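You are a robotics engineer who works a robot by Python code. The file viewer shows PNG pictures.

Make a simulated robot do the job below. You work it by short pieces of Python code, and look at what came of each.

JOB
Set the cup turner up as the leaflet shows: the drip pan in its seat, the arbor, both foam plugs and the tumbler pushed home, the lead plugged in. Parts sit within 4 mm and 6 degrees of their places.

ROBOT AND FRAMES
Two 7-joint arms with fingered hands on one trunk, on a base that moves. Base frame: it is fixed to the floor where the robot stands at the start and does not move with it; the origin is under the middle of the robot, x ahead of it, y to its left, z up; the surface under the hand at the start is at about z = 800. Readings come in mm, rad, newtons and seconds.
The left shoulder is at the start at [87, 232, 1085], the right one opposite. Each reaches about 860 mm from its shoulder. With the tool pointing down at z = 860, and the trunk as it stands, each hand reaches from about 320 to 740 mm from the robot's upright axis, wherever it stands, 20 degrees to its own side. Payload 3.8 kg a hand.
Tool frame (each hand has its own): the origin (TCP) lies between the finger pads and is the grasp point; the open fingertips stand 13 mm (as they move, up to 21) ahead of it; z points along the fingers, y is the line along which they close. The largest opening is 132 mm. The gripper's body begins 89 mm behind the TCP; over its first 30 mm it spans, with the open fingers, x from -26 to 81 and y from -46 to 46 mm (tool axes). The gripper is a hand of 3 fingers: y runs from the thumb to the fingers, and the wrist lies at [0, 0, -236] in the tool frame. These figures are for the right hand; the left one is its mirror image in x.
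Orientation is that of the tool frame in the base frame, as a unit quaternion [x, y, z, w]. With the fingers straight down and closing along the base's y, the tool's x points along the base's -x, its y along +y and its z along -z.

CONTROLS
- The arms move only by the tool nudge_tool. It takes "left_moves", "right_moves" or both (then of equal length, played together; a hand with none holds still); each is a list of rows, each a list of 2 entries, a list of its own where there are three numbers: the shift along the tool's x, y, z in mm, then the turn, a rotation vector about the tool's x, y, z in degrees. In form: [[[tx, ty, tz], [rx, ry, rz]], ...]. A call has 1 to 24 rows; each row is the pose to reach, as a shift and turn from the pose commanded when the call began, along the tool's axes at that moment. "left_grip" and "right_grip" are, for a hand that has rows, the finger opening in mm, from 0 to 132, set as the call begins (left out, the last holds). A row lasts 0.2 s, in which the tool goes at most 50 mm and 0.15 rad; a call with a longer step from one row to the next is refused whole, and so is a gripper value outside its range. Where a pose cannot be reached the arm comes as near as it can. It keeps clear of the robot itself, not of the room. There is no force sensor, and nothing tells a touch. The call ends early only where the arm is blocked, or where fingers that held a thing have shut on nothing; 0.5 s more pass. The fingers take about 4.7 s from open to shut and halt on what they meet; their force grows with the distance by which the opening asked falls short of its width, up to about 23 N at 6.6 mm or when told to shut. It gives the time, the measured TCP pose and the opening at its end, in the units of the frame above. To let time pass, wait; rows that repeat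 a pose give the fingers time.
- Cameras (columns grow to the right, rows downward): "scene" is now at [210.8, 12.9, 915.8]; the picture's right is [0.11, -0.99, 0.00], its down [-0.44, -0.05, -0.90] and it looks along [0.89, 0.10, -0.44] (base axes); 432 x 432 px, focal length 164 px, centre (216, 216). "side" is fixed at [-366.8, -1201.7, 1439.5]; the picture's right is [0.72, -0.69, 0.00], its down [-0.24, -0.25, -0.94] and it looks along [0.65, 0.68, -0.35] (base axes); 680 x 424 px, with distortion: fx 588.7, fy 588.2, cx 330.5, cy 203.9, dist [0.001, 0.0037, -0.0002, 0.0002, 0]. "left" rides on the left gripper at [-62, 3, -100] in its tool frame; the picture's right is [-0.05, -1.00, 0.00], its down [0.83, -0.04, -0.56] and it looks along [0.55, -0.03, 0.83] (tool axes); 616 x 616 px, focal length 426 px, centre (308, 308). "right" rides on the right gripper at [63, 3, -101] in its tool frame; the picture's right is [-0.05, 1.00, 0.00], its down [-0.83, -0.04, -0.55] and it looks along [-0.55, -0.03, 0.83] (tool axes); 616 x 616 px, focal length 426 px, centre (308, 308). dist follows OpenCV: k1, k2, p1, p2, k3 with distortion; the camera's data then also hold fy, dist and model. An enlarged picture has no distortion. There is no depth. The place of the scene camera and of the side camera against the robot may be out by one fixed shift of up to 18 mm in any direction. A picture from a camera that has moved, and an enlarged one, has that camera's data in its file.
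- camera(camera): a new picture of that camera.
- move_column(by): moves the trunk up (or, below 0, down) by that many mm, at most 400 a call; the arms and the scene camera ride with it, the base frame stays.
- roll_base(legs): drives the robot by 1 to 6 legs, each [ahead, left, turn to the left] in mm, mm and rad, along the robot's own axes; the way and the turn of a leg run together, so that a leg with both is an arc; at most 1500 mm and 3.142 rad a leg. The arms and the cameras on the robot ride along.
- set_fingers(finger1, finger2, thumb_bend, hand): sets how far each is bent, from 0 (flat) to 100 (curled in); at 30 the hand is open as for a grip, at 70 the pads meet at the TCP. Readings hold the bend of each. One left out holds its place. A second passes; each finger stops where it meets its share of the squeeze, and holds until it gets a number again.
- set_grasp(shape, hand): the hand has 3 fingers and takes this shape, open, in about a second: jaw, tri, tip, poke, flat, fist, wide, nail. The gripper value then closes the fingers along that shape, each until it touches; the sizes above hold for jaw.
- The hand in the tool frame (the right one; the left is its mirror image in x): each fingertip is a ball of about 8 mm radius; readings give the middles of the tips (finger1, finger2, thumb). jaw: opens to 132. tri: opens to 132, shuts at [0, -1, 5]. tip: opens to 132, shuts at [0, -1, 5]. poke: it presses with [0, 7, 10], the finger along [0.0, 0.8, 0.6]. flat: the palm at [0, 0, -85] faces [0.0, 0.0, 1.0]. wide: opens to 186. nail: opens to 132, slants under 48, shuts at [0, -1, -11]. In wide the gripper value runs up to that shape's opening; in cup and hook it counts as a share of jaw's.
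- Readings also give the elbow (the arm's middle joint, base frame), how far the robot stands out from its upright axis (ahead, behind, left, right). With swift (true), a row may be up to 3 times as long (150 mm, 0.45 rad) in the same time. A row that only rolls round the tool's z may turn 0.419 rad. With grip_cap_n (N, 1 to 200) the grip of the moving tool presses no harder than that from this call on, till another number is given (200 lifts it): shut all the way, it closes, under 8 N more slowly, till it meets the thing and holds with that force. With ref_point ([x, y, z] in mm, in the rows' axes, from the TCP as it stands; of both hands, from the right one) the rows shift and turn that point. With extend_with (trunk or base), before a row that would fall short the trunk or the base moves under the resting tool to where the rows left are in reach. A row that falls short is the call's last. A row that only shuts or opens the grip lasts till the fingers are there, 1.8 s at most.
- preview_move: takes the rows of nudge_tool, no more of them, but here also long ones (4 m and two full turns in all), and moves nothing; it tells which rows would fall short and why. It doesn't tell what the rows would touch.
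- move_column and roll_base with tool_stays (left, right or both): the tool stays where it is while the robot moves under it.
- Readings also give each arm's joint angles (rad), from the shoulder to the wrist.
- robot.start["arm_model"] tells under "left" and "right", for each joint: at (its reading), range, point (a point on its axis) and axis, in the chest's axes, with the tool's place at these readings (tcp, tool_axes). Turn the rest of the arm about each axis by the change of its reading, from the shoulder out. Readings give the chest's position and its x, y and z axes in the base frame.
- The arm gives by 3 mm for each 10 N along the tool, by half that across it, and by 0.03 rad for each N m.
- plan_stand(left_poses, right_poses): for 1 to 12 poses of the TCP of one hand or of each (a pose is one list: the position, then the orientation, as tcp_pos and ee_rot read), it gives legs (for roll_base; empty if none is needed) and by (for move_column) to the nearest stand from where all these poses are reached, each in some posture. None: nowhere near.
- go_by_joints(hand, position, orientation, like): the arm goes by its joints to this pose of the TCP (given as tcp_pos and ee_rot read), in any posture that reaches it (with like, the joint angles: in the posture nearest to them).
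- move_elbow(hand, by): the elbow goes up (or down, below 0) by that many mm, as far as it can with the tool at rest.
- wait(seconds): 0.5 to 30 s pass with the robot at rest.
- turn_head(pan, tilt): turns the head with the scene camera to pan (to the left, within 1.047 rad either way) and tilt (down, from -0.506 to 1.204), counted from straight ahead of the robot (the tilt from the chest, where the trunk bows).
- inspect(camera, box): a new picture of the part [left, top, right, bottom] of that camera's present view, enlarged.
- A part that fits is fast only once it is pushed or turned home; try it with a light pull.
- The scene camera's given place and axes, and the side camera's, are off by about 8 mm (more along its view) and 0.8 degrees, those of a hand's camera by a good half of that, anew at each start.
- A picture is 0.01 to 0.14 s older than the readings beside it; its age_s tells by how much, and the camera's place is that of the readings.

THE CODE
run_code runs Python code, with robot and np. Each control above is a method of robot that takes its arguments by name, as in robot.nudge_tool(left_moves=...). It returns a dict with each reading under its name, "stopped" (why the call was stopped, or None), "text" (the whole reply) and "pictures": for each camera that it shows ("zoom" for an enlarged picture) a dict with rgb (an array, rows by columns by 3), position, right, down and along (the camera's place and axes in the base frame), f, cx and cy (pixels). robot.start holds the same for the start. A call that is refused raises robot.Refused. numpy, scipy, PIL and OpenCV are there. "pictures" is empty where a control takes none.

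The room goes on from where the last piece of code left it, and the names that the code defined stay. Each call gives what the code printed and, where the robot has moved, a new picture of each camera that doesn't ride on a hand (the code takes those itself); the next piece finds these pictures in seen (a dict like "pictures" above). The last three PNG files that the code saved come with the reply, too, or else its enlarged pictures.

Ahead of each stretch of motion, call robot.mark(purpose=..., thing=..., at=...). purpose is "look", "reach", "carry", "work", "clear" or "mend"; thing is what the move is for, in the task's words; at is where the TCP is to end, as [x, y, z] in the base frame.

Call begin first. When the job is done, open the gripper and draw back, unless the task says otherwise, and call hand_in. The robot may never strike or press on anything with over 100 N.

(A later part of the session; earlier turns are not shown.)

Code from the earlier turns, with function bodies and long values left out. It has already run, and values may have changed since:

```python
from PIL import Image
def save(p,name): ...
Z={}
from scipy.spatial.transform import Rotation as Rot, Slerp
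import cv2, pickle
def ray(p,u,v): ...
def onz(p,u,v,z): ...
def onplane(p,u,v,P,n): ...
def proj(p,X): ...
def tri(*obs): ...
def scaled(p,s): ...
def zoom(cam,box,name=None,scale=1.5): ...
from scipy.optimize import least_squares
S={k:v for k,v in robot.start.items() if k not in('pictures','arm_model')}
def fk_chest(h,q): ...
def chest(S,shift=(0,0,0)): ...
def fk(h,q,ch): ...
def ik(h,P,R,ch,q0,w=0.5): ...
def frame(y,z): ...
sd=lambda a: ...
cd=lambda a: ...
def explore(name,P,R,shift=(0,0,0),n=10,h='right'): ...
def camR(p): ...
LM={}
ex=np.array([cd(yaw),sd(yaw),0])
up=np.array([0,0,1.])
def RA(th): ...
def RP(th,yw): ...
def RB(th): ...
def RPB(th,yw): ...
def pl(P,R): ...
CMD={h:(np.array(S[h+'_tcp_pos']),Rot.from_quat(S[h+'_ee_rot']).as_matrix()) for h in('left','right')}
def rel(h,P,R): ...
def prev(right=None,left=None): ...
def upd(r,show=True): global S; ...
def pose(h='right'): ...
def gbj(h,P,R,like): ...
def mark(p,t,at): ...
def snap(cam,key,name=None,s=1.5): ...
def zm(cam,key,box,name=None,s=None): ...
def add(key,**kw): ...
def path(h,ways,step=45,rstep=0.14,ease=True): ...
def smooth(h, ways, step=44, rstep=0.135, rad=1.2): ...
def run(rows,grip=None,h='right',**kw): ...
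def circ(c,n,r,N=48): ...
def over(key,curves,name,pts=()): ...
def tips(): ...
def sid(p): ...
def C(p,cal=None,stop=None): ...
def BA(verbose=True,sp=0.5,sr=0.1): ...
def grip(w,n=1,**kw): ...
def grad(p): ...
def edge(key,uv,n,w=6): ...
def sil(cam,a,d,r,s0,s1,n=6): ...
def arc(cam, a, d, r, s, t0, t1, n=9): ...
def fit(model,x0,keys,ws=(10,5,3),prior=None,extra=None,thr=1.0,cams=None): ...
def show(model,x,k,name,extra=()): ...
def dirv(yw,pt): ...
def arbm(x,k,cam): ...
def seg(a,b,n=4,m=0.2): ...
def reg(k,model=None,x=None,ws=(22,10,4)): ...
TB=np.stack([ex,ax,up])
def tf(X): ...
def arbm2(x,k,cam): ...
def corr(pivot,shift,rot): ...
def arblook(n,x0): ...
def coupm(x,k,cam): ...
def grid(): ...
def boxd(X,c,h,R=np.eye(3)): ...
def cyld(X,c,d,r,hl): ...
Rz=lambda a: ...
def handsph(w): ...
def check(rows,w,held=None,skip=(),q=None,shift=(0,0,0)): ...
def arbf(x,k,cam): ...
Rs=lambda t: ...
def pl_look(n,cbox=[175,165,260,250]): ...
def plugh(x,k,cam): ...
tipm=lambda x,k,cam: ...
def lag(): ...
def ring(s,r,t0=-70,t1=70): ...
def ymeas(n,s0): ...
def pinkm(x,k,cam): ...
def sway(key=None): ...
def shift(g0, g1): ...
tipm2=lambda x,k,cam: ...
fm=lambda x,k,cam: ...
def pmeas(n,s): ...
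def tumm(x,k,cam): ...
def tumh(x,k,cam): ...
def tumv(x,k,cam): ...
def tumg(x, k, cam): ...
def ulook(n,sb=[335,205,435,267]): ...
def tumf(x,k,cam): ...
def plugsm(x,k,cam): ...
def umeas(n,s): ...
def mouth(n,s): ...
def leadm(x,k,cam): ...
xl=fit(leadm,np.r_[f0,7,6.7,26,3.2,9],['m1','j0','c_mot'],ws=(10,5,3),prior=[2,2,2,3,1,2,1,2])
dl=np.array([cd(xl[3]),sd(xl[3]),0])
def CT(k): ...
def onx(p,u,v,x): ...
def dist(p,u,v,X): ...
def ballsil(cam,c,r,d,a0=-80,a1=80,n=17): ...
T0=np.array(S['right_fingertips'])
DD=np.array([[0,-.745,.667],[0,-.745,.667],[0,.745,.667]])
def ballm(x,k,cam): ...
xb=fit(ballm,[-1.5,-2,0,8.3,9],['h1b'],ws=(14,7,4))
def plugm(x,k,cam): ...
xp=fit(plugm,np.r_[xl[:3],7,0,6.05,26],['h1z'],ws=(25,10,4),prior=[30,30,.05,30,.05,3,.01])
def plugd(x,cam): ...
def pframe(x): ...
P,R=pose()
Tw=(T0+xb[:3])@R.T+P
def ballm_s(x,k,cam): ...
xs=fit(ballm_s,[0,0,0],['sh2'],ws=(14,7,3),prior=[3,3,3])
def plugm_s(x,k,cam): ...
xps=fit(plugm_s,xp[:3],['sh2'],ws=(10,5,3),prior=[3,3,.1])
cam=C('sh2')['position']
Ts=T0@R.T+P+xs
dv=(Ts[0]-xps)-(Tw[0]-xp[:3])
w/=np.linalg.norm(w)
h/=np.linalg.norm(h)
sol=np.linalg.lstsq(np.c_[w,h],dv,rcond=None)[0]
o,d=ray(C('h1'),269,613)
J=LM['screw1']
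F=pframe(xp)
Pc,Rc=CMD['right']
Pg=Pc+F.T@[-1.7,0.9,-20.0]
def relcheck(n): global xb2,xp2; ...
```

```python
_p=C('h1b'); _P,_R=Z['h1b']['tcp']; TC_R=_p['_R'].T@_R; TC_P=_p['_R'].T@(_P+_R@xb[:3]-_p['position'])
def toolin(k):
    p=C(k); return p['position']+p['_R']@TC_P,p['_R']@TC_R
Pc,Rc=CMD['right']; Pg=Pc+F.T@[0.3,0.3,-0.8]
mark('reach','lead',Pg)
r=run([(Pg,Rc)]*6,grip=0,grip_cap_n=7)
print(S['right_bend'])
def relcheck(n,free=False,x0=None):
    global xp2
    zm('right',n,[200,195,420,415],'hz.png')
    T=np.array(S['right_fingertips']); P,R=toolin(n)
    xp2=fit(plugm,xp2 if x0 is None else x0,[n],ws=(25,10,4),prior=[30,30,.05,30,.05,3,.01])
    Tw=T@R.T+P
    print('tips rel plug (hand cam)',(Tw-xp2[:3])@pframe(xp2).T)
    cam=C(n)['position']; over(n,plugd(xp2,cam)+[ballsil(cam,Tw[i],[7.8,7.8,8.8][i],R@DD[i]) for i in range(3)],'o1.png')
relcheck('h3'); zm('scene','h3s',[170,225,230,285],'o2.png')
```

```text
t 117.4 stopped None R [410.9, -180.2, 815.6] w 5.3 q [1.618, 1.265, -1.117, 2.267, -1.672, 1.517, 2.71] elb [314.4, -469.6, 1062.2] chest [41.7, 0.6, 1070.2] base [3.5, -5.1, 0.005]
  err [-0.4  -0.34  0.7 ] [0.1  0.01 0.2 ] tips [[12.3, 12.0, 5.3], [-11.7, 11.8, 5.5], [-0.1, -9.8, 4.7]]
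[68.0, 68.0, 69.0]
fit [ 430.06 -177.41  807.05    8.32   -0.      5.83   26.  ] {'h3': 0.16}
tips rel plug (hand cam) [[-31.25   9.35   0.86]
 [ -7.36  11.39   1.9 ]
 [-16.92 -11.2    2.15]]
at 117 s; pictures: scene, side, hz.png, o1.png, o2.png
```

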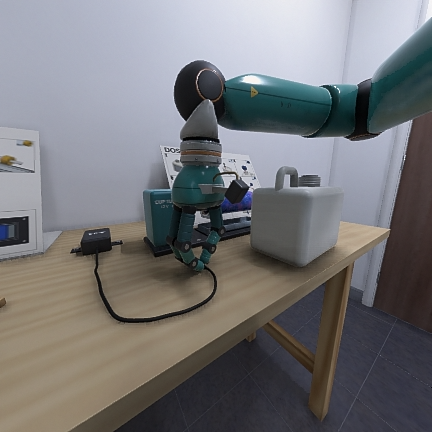

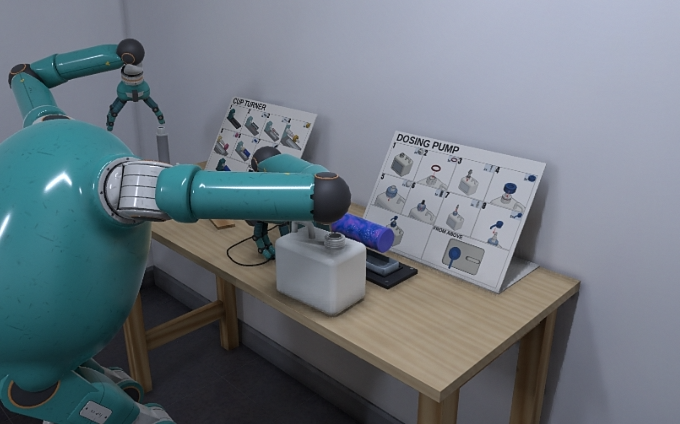

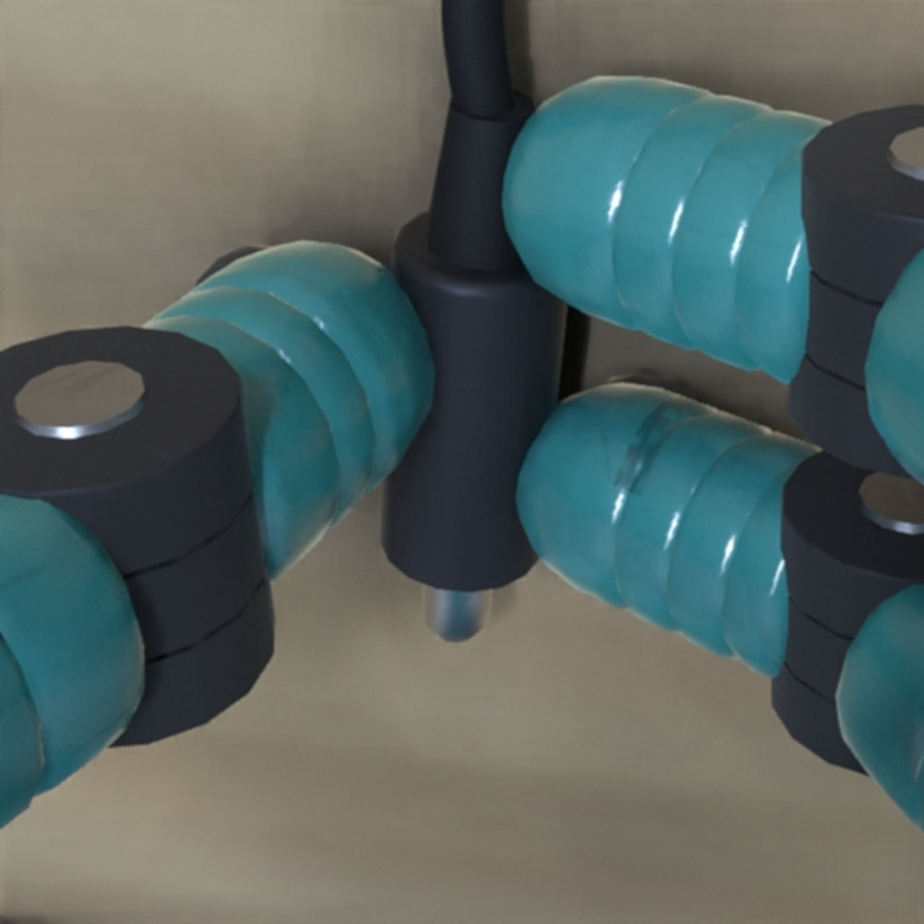

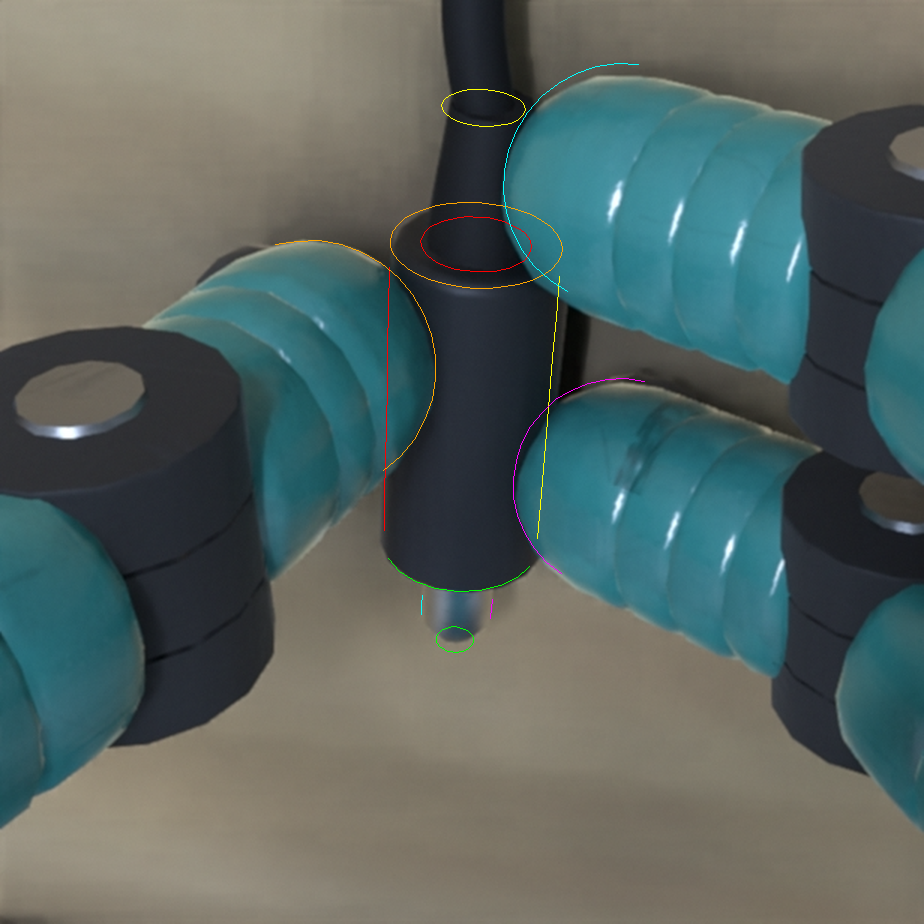

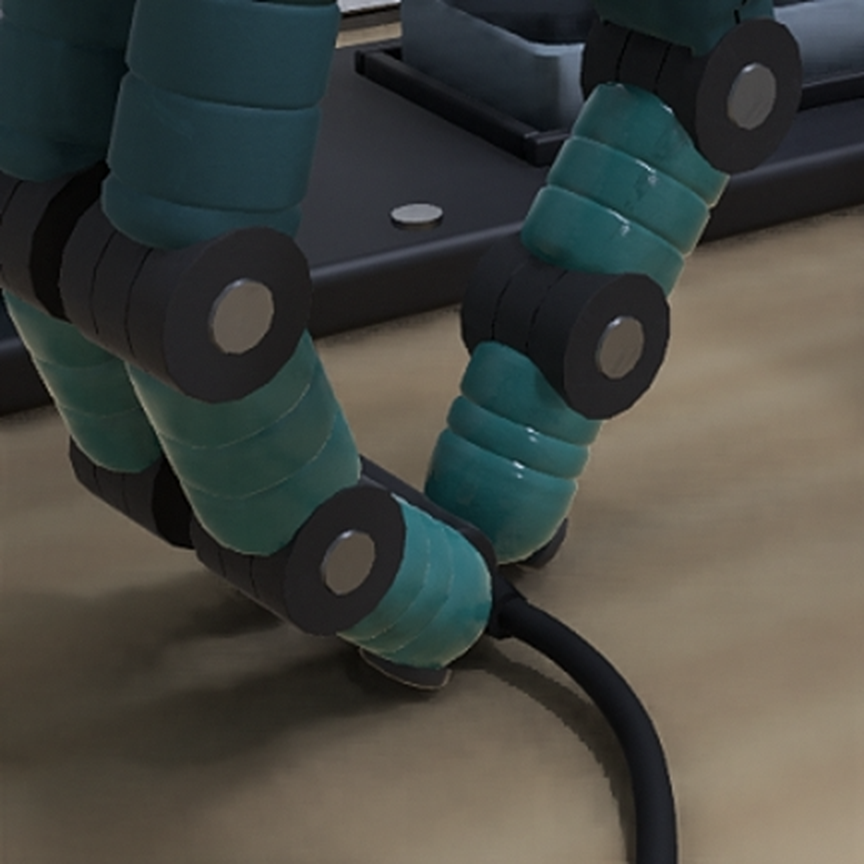

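```python
Pc,Rc=CMD['right']
mark('carry','lead',LM['jack']-19*ex+[0,0,8.5])
r=run([(Pc+[0,0,z],Rc) for z in (5,13,21)])
print(S['right_bend'])
zm('right','h4',[200,195,420,415],'hz.png'); snap('right','h4f','o1.png'); zm('scene','h4s',[165,210,235,280],'o2.png')
```

```text
t 118.4 stopped None R [410.5, -179.0, 834.8] w 5.3 q [1.653, 1.278, -1.086, 2.271, -1.616, 1.546, 2.71] elb [313.1, -466.4, 1073.5] chest [41.7, 0.6, 1070.2] base [3.5, -5.1, 0.005]
  err [-0.8   0.86 -1.1 ] [-0.   -0.12  0.19] tips [[12.3, 12.0, 5.3], [-11.7, 11.8, 5.5], [-0.1, -9.8, 4.7]]
[68.0, 68.0, 69.0]
at 118 s; pictures: scene, side, hz.png, o1.png, o2.png
```

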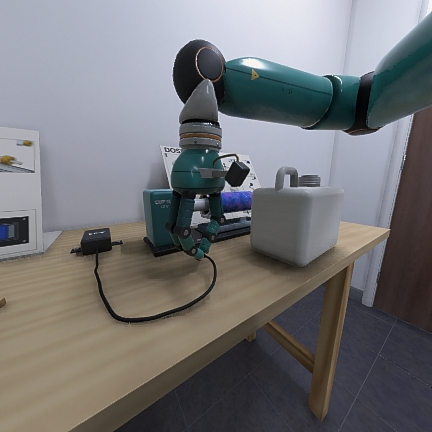

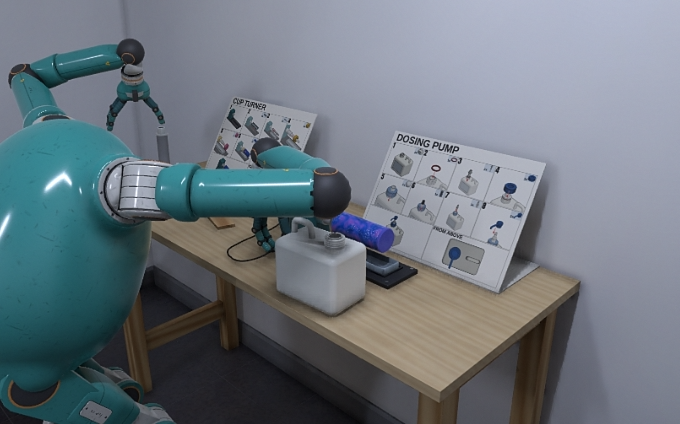

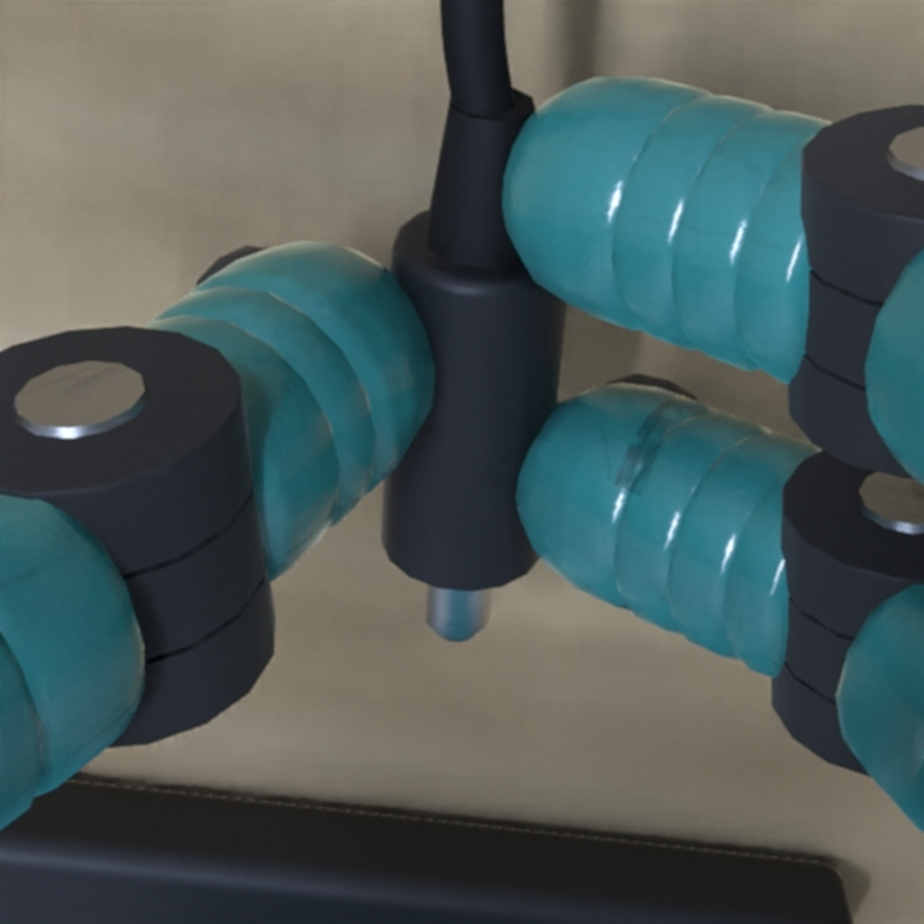

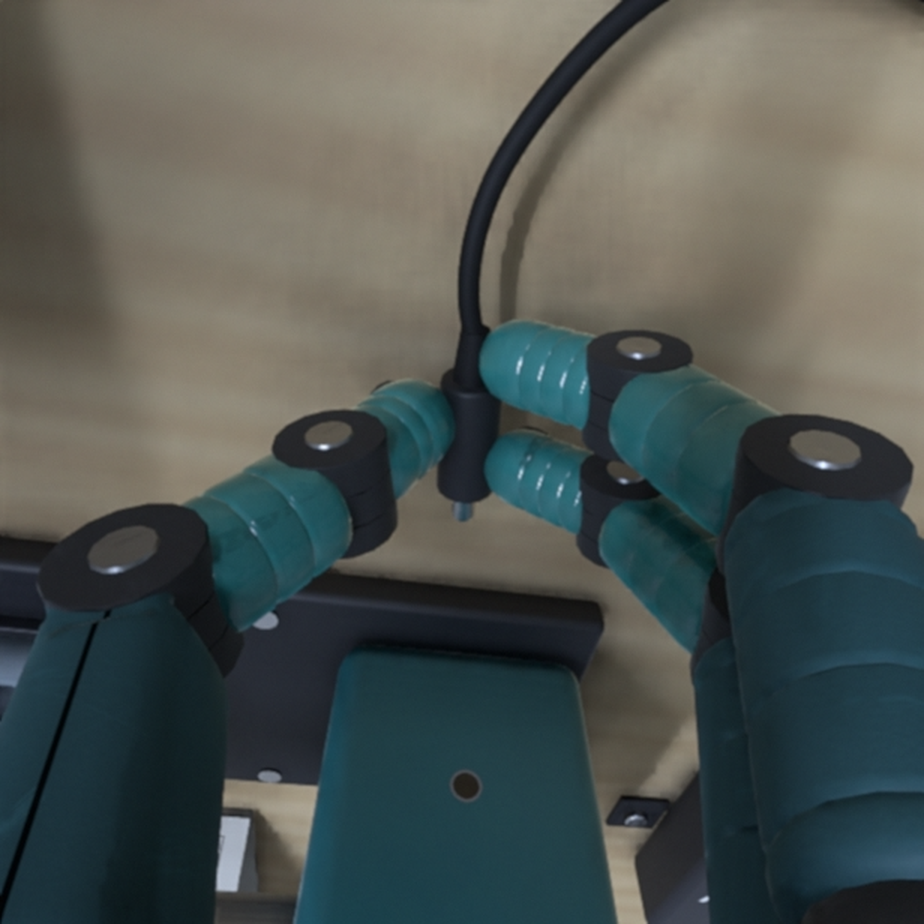

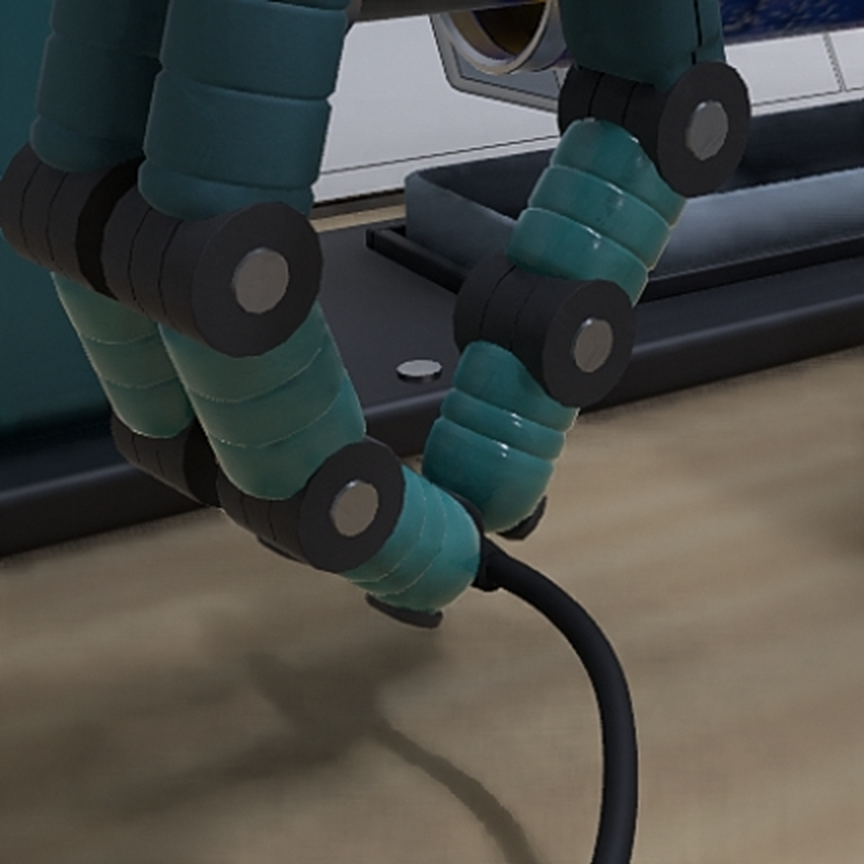

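```python
def plugfull(x,k,cam,dims):
    f=np.array(x[:3]); d=pframe(x)[0]; r,rp,b0,b1=dims
    return sil(cam,f,d,r,-24,-1,8)+arc(cam,f,d,r,0,-65,65,9)+sil(cam,f,d,rp,5.3,7.3,3)+boot(cam,f,d,b0,b1,-29.5,-35)
def boot(cam,f,d,b0,b1,s0,s1,n=5):
    ss=np.linspace(s0,s1,n); A=[sil(cam,f,d,b0+(b1-b0)*(-26-s)/10,s,s,1) for s in ss]
    return [np.concatenate([a[0] for a in A]),np.concatenate([a[1] for a in A])]
xd=fit(lambda x,k,cam:plugfull(x,k,cam,x[5:]),[428.36,-179.38,807.05,6.3,0,6.11,2.75,3.75,2.7],['h2'],ws=(6,4,3),prior=[9,9,.02,9,.02,3,3,3,3])
dims=xd[5:]
def plugh(x,k,cam):
    f=np.array(x[:3]); d=pframe(x)[0]; r,rp,b0,b1=dims
    return [sil(cam,f,d,r,-5,-1,4)[0],sil(cam,f,d,r,-20,-13,5)[1]]+arc(cam,f,d,r,0,-55,55,9)+sil(cam,f,d,rp,5.3,7.3,3)+[boot(cam,f,d,b0,b1,-29.5,-35)[0]]
x3=fit(plugh,[430,-177.4,807.05,8,0],['h3'],ws=(10,5,3),prior=[9,9,.02,9,.02]); show(plugh,x3,'h3','o1.png')
p3=C('h3'); PC_f=p3['_R'].T@(x3[:3]-p3['position']); PC_F=pframe(x3)@p3['_R']
def plugin(k):
    p=C(k); return p['position']+p['_R']@PC_f,PC_F@p['_R'].T
f4,F4=plugin('h4'); P,R=pose(); print(f4,np.degrees(np.arctan2(F4[0,1],F4[0,0])),np.degrees(np.arcsin(F4[0,2])))
for k in ['h1b','h2','h3','h4']:
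    f_,F_=plugin(k); P_,R_=Z[k]['tcp']; print(k,R_.T@(f_-P_),R_.T@F_[0])
fT=np.mean([Z[k]['tcp'][1].T@(plugin(k)[0]-Z[k]['tcp'][0]) for k in ['h1b','h2','h3','h4']],0)
dT=np.mean([Z[k]['tcp'][1].T@plugin(k)[1][0] for k in ['h1b','h2','h3','h4']],0)
dW=CMD['right'][1]@dT; yw=np.degrees(np.arctan2(dW[1],dW[0])); print('yaw',yw,dW)
Rj=Rot.from_rotvec(up*(1.55-yw),degrees=True).as_matrix()@CMD['right'][1]
Pj=LM['jack']+[-.8,-.9,0]-Rj@fT; print(Pj)
rows=smooth('right',[(Pj-30*ex,Rj),(Pj-20*ex,Rj)],step=16,rstep=.1,rad=.7); print(len(rows))
check(rows,6); prev(rows)
```

```text
fit [ 428.36 -179.37  807.05    6.47   -0.      6.11    2.58    3.81    2.63] {'h2': 0.04}
fit [ 429.74 -177.31  807.05    7.86   -0.  ] {'h3': 0.04}
[ 429.63 -176.33  827.4 ] 7.872722314094751 0.03803861155347369
h1b [-17.44  -2.56   8.72] [-0.99 -0.1   0.05]
h2 [-17.73  -2.12   9.07] [-0.99 -0.1   0.05]
h3 [-18.51  -1.7    9.53] [-0.99 -0.1   0.05]
h4 [-18.78  -1.96   8.43] [-0.99 -0.1   0.05]
yaw 7.70825553132739 [ 0.99  0.13 -0.  ]
[ 481.73 -163.43  863.53]
6
{'table': (22, 0, 0), 'motor': (18, 5, 5), 'base': (39, 5, 4)} q [ 1.74  1.18 -1.08  2.06 -1.57  1.62  2.72]
every row is in reach
right fingertips at the last pose, as now bent (base frame): [[449.0, -154.0, 858.0], [472.0, -150.0, 859.0], [463.0, -174.0, 859.0]]
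at 118 s; pictures: scene, side, o1.png
```

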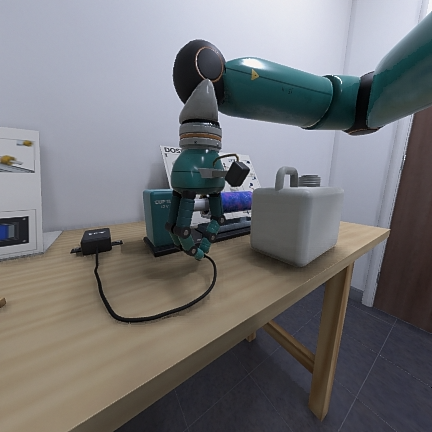

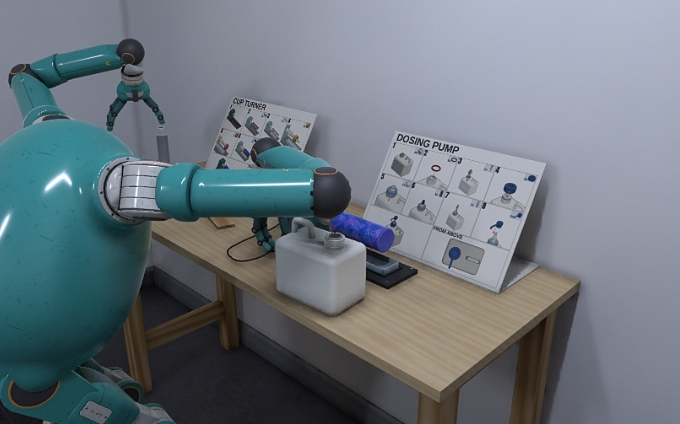

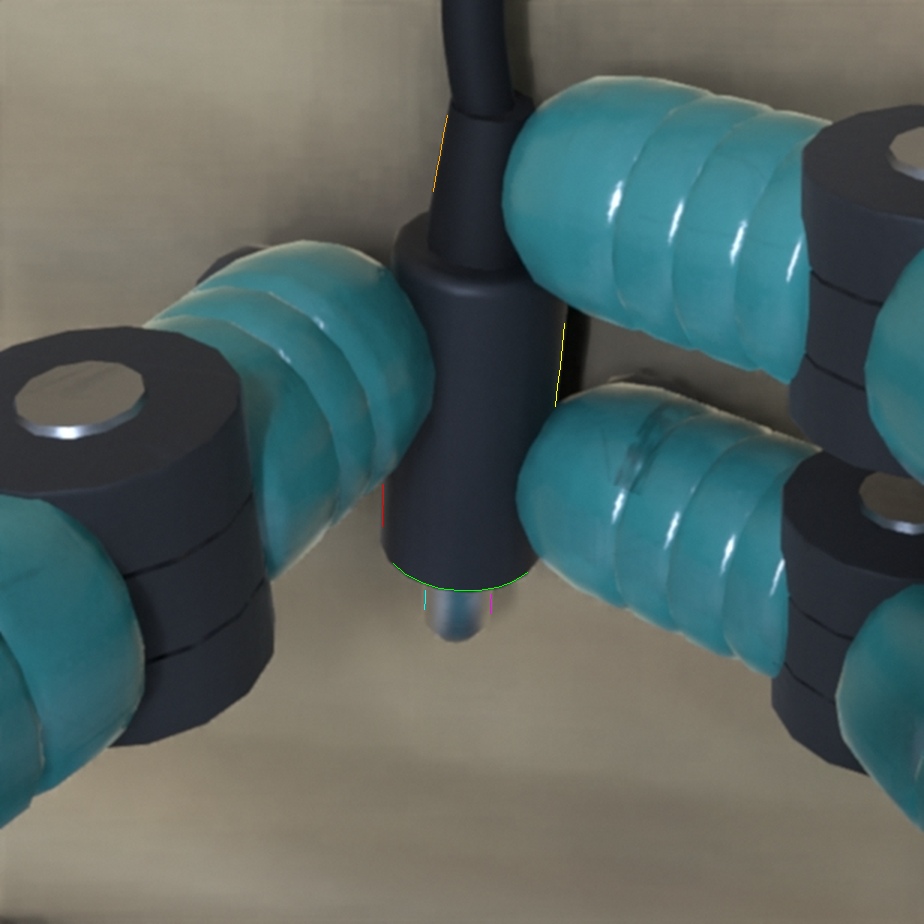

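```python
zm('right','h4j',[260,475,360,575]); zm('right','h4c',[190,200,450,460])
mark('carry','lead',Pj)
r=run(rows)
snap('right','h5f','o1.png')
uu,vv=proj(C('h5f'),LM['jack']-12*ex)/1.5
zm('right','h5j',[int(uu-60),int(vv-60),int(uu+60),int(vv+60)],'hz.png'); zm('right','h5',[200,195,420,415]); zm('scene','h5s',[155,190,225,260],'o2.png')
```

```text
t 119.9 stopped None R [461.4, -163.6, 864.0] w 5.3 q [1.766, 1.189, -1.1, 2.065, -1.559, 1.604, 2.723] elb [338.6, -442.1, 1082.1] chest [42.5, 0.5, 1070.1] base [3.5, -5.1, 0.005]
  err [-0.34  0.37  0.47] [0.02 0.25 0.01] tips [[12.3, 12.0, 5.3], [-11.7, 11.8, 5.5], [-0.1, -9.8, 4.7]]
at 120 s; pictures: scene, side, o1.png, hz.png, o2.png
```

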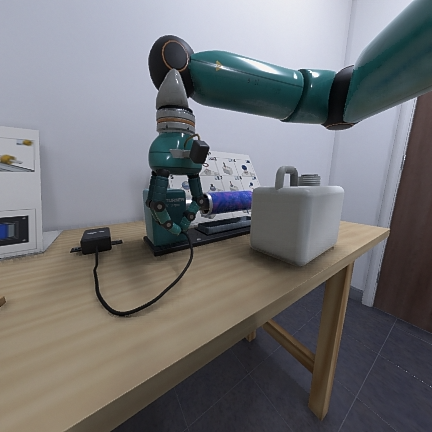

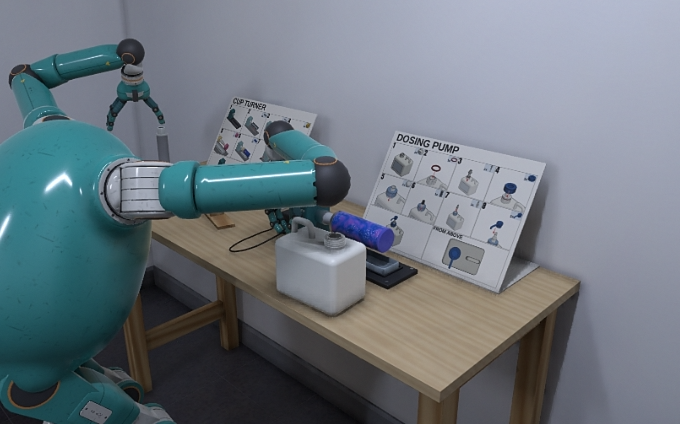

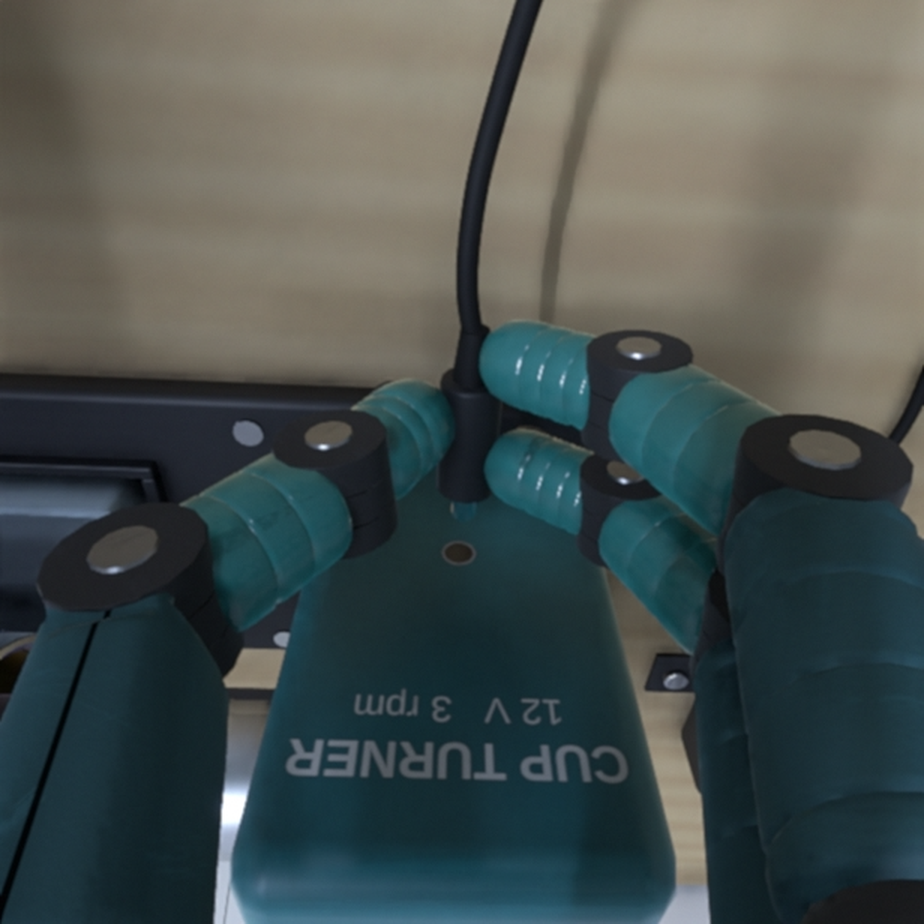

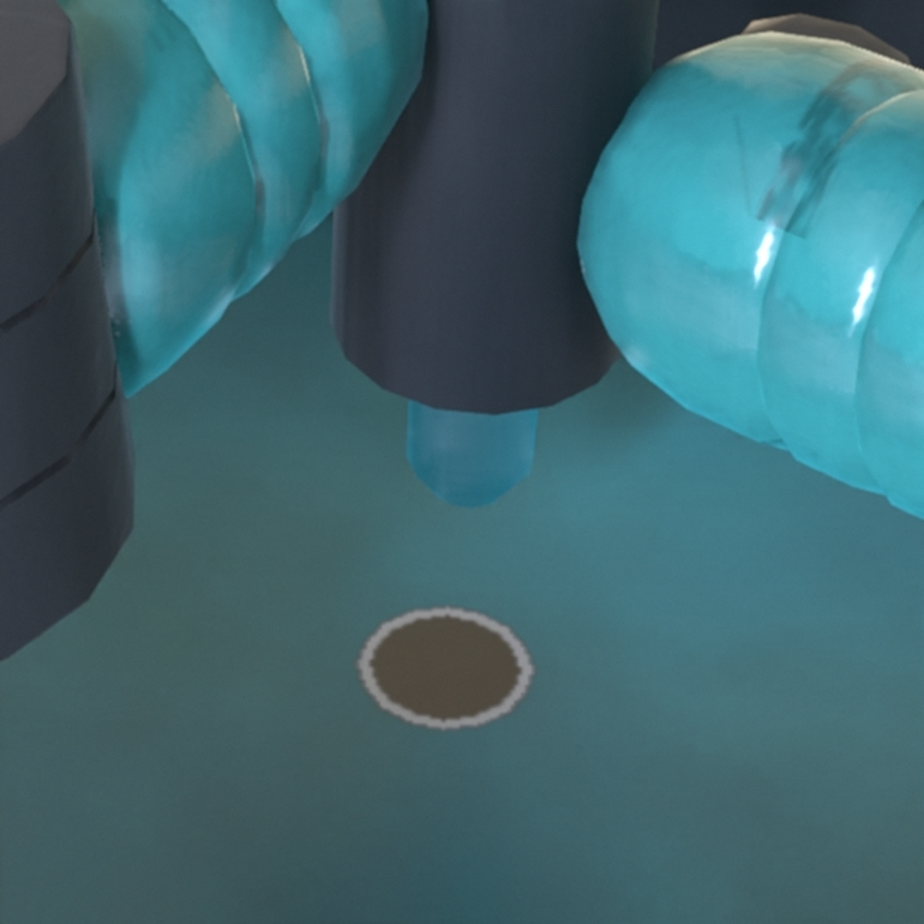

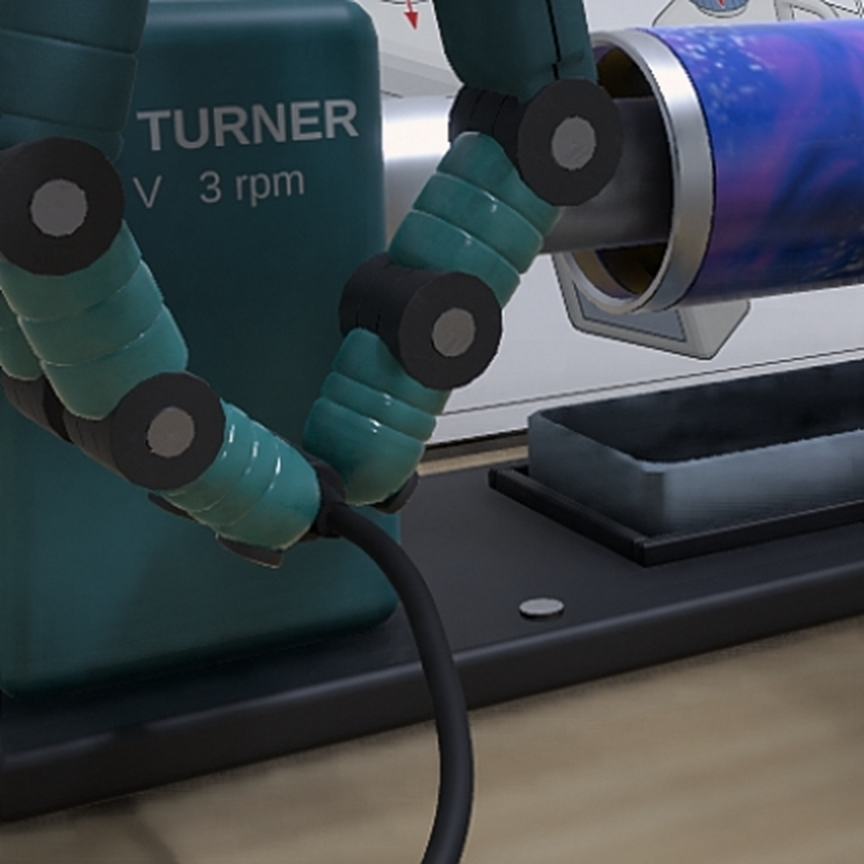

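```python
def ringm(x,k,cam): return [circ(x[:3],ex,x[3],32)[:-1]]
JU={}
for k,g in [('h1j',(462,469.5)),('h4j',None),('h5j',(446,667))]:
    p=C(k)
    if g is None: o,d=ray(C('h4f'),466,786)
    else: o,d=ray(p,*g)
    J0=o+d*((LM['jack']-o)@d)
    xr=fit(ringm,np.r_[J0,3.8],[k],ws=(7,4,3),prior=[.5,3,3,3]); JU[k]=proj(p,xr[:3]); print(k,JU[k],'r/dist',xr[3]/np.linalg.norm(xr[:3]-o),np.linalg.norm(xr[:3]-o))
show(ringm,xr,'h5j','o1.png')
f5,F5=plugin('h5'); x5=fit(plugh,np.r_[f5,np.degrees(np.arctan2(F5[0,1],F5[0,0])),np.degrees(np.arcsin(F5[0,2]))],['h5'],ws=(6,3),prior=[9,9,.02,9,.02]); print(f5,F5[0])
def blob(k,u,v,rad):
    im=np.asarray(Z[k]['rgb']).astype(float).mean(2); Y,X=np.mgrid[:im.shape[0],:im.shape[1]]; 
    m=(X-u)**2+(Y-v)**2<rad**2; lo=np.percentile(im[m],15); hi=np.median(im[(X-u)**2+(Y-v)**2<16]); b=m&(im>(lo+hi)/2)
    return X[b].mean()+.5,Y[b].mean()+.5
capS={'h3s':[(244,317),(350,564),(623,349),(754,96)],'h4s':[(263,281),(356,509),(594,346),(709,131)],'h5s':[(60,207),(170,432),(454,332),(575,145)]}
capH=[(825,447),(639,346.5),(328,434),(122,548)]
obs=[('h3s','screw1',(416,213.5)),('h4s','screw1',(419,369)),('h5s','screw1',(541,606.5)),('sh2','screw1',(420,430)),
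     ('h1','screw1',blob('h1',269,613,22)),('h5f','screw1',blob('h5f',248,433,22)),('h1j','jack',JU['h1j']),('h4j','jack',JU['h4j']),('h5j','jack',JU['h5j']),
     ('h1','s2',(274,772)),('h4f','s2',(269,776)),('h1','ps',(642,816)),('h4f','ps',(636,820)),('h5f','ps',(676,681))]
rear_s=proj(C('sh2'),xps-26*pframe(xp)[0]); rear_h1=proj(C('h1z'),xp[:3]-26*pframe(xp)[0])
obs+=[('sh2','rear',rear_s),('h1z','rear',rear_h1)]
keys=sorted({sid(Z[k]) for k in ['h1','h3','h4f','h5f','h3s','h4s','h5s','sh2']}); print(len(keys),[sid(Z[k])==sid(Z['h5f']) for k in('h5j','h5')],sid(Z['h4j'])==sid(Z['h4f']))
names=['screw1','jack','s2','ps','rear']; L0=np.array([LM['screw1'],LM['jack'],onz(C('h1'),274,772,814),onz(C('h1'),642,816,806),xps-26*pframe(xp)[0]])
pc=C('h4f'); capD=[pc['_R'].T@ray(pc,*c)[1] for c in capH]
def unpack(z):
    st={s:z[6*i:6*i+6] for i,s in enumerate(keys)}; n=6*len(keys); return st,dict(zip(names,L0+z[n:n+15].reshape(5,3))),z[n+15:n+19],z[n+19]
def res(z):
    st,L,cd_,sc=unpack(z); r=[]
    for s in keys: r+=list(st[s][:3]/(1.2 if s[0]=='right' else .6))+list(st[s][3:]/.25)
    for k,n,uv in obs:
        p=C(k,stop=st); r+=list((proj(p,L[n])-uv)*((L[n]-p['position'])@p['along'])/p['f']/(.5 if n in('s2','ps') else .2))
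    for k,hk in [('h3s','h3'),('h4s','h4f'),('h5s','h5f')]:
        p=C(k,stop=st); h=C(hk,stop=st)
        for i in range(4):
            X=h['position']+h['_R']@capD[i]*cd_[i]; r+=list((proj(p,X)-capS[k][i])*((X-p['position'])@p['along'])/p['f']/.25)
    h=C('h3',stop=st); rear=h['position']+h['_R']@(PC_f-26*PC_F[0])*sc
    r+=[(rear[2]-L['rear'][2])/.1,(rear-L['rear'])@dl/.5,(sc-1)/.02]
    r+=list((L['screw1']-L0[0])/.6)+list((L['jack']-L0[1])/.6)+[(L['s2'][2]-L['screw1'][2])/.1,(L['ps'][2]-806)/2,(L['rear'][2]-807.1)/.5]
    return np.array(r)
z0=np.r_[np.zeros(6*len(keys)+15),80,105,105,80,1]; so=least_squares(res,z0); st,L,cd_,sc=unpack(so.x)
def out(z):
    st,L,cd_,sc=unpack(z); h=C('h5f',stop=st); return TB@(L['jack']-(h['position']+h['_R']@PC_f*sc))
G=np.array([(out(so.x+1e-4*e)-out(so.x))/1e-4 for e in np.eye(len(z0))]).T
print('cost',so.cost,len(so.fun),cd_,sc,L); print('jack - plug front (ex,ax,up)',out(so.x),'+-',np.sqrt(np.diag(G@np.linalg.inv(so.jac.T@so.jac)@G.T)))
h=C('h5f',stop=st); print('plug dir',np.degrees(TB@h['_R']@PC_F[0]))
```

```text
fit [ 501.22 -162.93  855.25    3.85] {'h1j': 0.03}
h1j [462.23 468.54] r/dist 0.021921019117368115 175.49680705340893
fit [ 501.21 -162.59  855.32    3.85] {'h4j': 0.03}
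h4j [469.51 450.75] r/dist 0.021736797031907562 177.0160606323356
fit [ 501.35 -162.41  855.76    3.79] {'h5j': 0.05}
h5j [444.52 668.19] r/dist 0.025068981311888706 151.08343806567194
fit [ 480.28 -162.35  856.46    1.86   -0.2 ] {'h5': 0.05}
[ 480.35 -162.49  856.46] [ 1.    0.03 -0.  ]
6 [True, True] True
cost 4.860249070626687 104 [ 81.21 102.76 103.86  91.23] 1.0012227183607136 {'screw1': array([ 500.21, -221.59,  813.93]), 'jack': array([ 501.01, -162.42,  855.65]), 's2': array([ 590.11, -219.36,  813.93]), 'ps': array([616.94, -64.71, 805.39]), 'rear': array([ 405.03, -181.2 ,  807.23])}
jack - plug front (ex,ax,up) [19.77 -0.44  0.66] +- [0.64 0.18 0.63]
plug dir [57.3   0.12 -0.14]
at 120 s; pictures: o1.png
```

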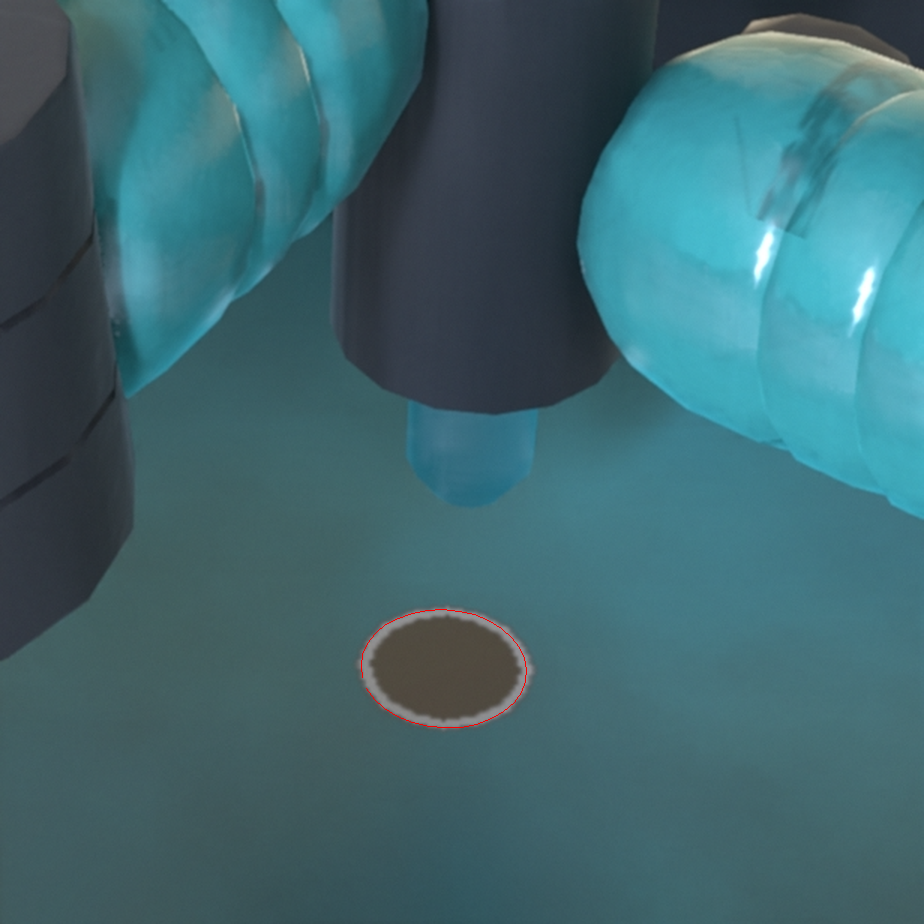

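```python
mark('work','lead',Pj)
P0=CMD['right'][0]
r=run([corr(P0,s,[0,0,0]) for s in ([4.5,-.4,.3],[8.5,-.5,.4],[11.3,-.5,.4])])
box5=[int(uu-60),int(vv-70),int(uu+60),int(vv+50)]
zm('right','h6j',box5,'hz.png'); zm('scene','h6s',[150,190,220,260],'o2.png'); print(lag())
```

```text
t 120.9 stopped None R [472.3, -163.6, 864.5] w 5.0 q [1.77, 1.176, -1.1, 2.019, -1.562, 1.607, 2.69] elb [338.5, -439.0, 1080.2] chest [42.2, 0.5, 1070.1] base [3.5, -5.1, 0.005]
  err [-0.75  0.57  0.57] [0.02 0.25 0.13] tips [[11.5, 11.4, 5.0], [-11.7, 11.8, 5.5], [-0.1, -9.8, 4.7]]
[-0.73  0.59  0.57]
at 121 s; pictures: scene, side, hz.png, o2.png
```

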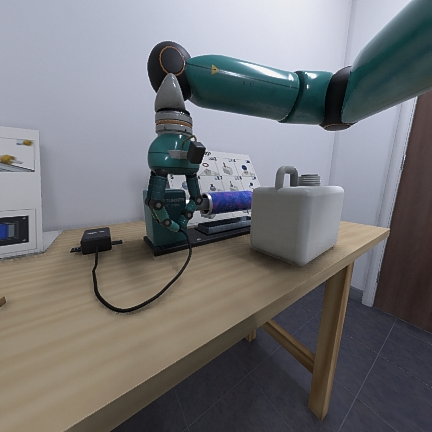

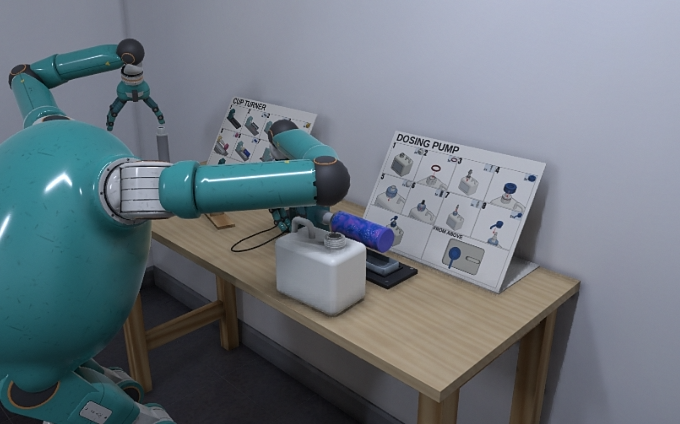

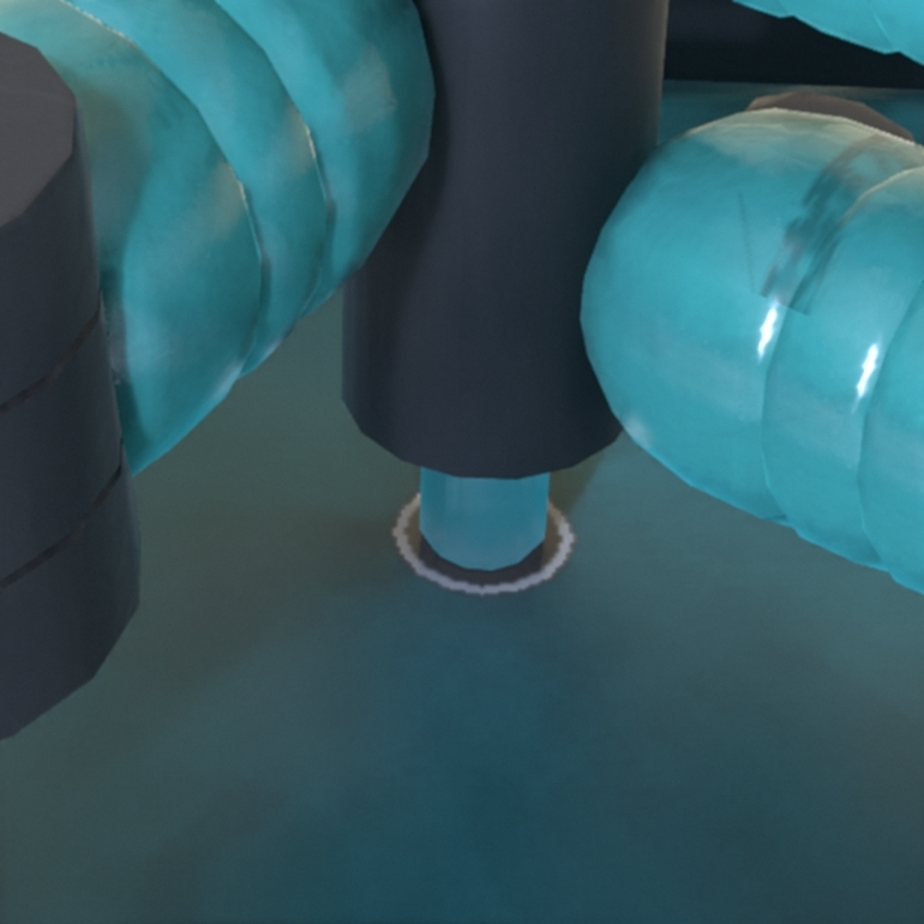

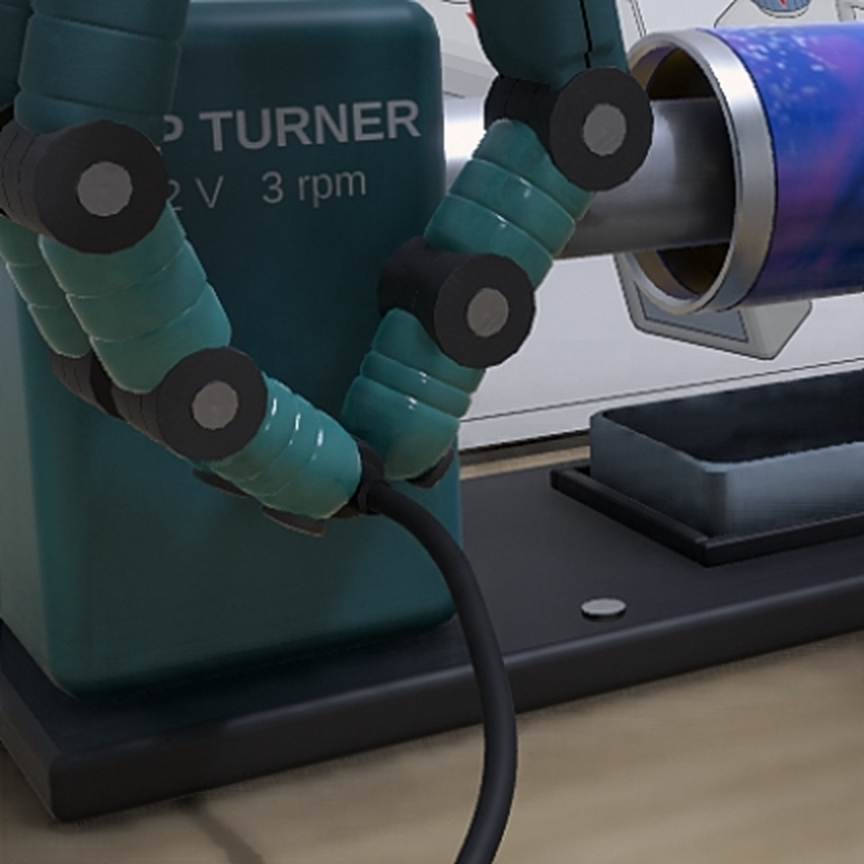

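```python
zm('right','h6',[200,195,420,415],'hz.png')
def track(ka,kb,pts,w=26,s=22):
    A=cv2.cvtColor(np.asarray(Z[ka]['rgb']).astype(np.uint8),cv2.COLOR_RGB2GRAY); B=cv2.cvtColor(np.asarray(Z[kb]['rgb']).astype(np.uint8),cv2.COLOR_RGB2GRAY); o={}
    for n,(u,v) in pts.items():
        m=cv2.matchTemplate(B[v-w-s:v+w+s,u-w-s:u+w+s],A[v-w:v+w,u-w:u+w],cv2.TM_CCOEFF_NORMED); m=cv2.resize(m,None,fx=5,fy=5,interpolation=cv2.INTER_CUBIC); j,i=np.unravel_index(m.argmax(),m.shape); o[n]=(round((i-2)/5-s,1),round((j-2)/5-s,1),round(float(m.max()),2))
    print(ka,kb,{k:tuple(map(float,v)) for k,v in o.items()})
TP=dict(bootend=(456,105),rearL=(412,228),frontL=(398,556),front=(460,578),rearf=(600,85),thumb=(300,250),frontf=(530,490))
for a_,b_ in [('h3','h4'),('h4','h5'),('h5','h6')]: track(a_,b_,TP)
im=np.concatenate([np.asarray(Z[k]['rgb'])[60:700,350:600] for k in ('h4','h5','h6')],1).astype(float)
Image.fromarray((255*(im/255)**.6).astype(np.uint8)).resize((1125,960),Image.LANCZOS).save('o1.png')
```

```text
h3 h4 {'bootend': (-0.2, 0.4, 0.99), 'rearL': (-0.2, -1.4, 0.98), 'frontL': (1.4, -0.4, 1.0), 'front': (0.6, -1.0, 1.0), 'rearf': (-9.4, 2.6, 0.59), 'thumb': (-2.8, -1.2, 0.26), 'frontf': (-0.2, 0.2, 1.0)}
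h4 h5 {'bootend': (-0.8, 0.6, 1.0), 'rearL': (-0.4, 0.4, 1.0), 'frontL': (1.4, 0.8, 0.97), 'front': (2.6, 0.4, 0.98), 'rearf': (-22.4, -18.6, 0.08), 'thumb': (3.4, -0.4, 0.99), 'frontf': (0.4, -1.2, 1.0)}
h5 h6 {'bootend': (-2.6, -11.4, 1.0), 'rearL': (4.4, 4.6, 0.69), 'frontL': (4.4, -5.6, 0.97), 'front': (8.8, -6.4, 0.98), 'rearf': (-5.4, 2.6, 0.95), 'thumb': (22.4, 22.4, 0.5), 'frontf': (1.4, -1.6, 1.0)}
at 121 s; pictures: hz.png, o1.png
```

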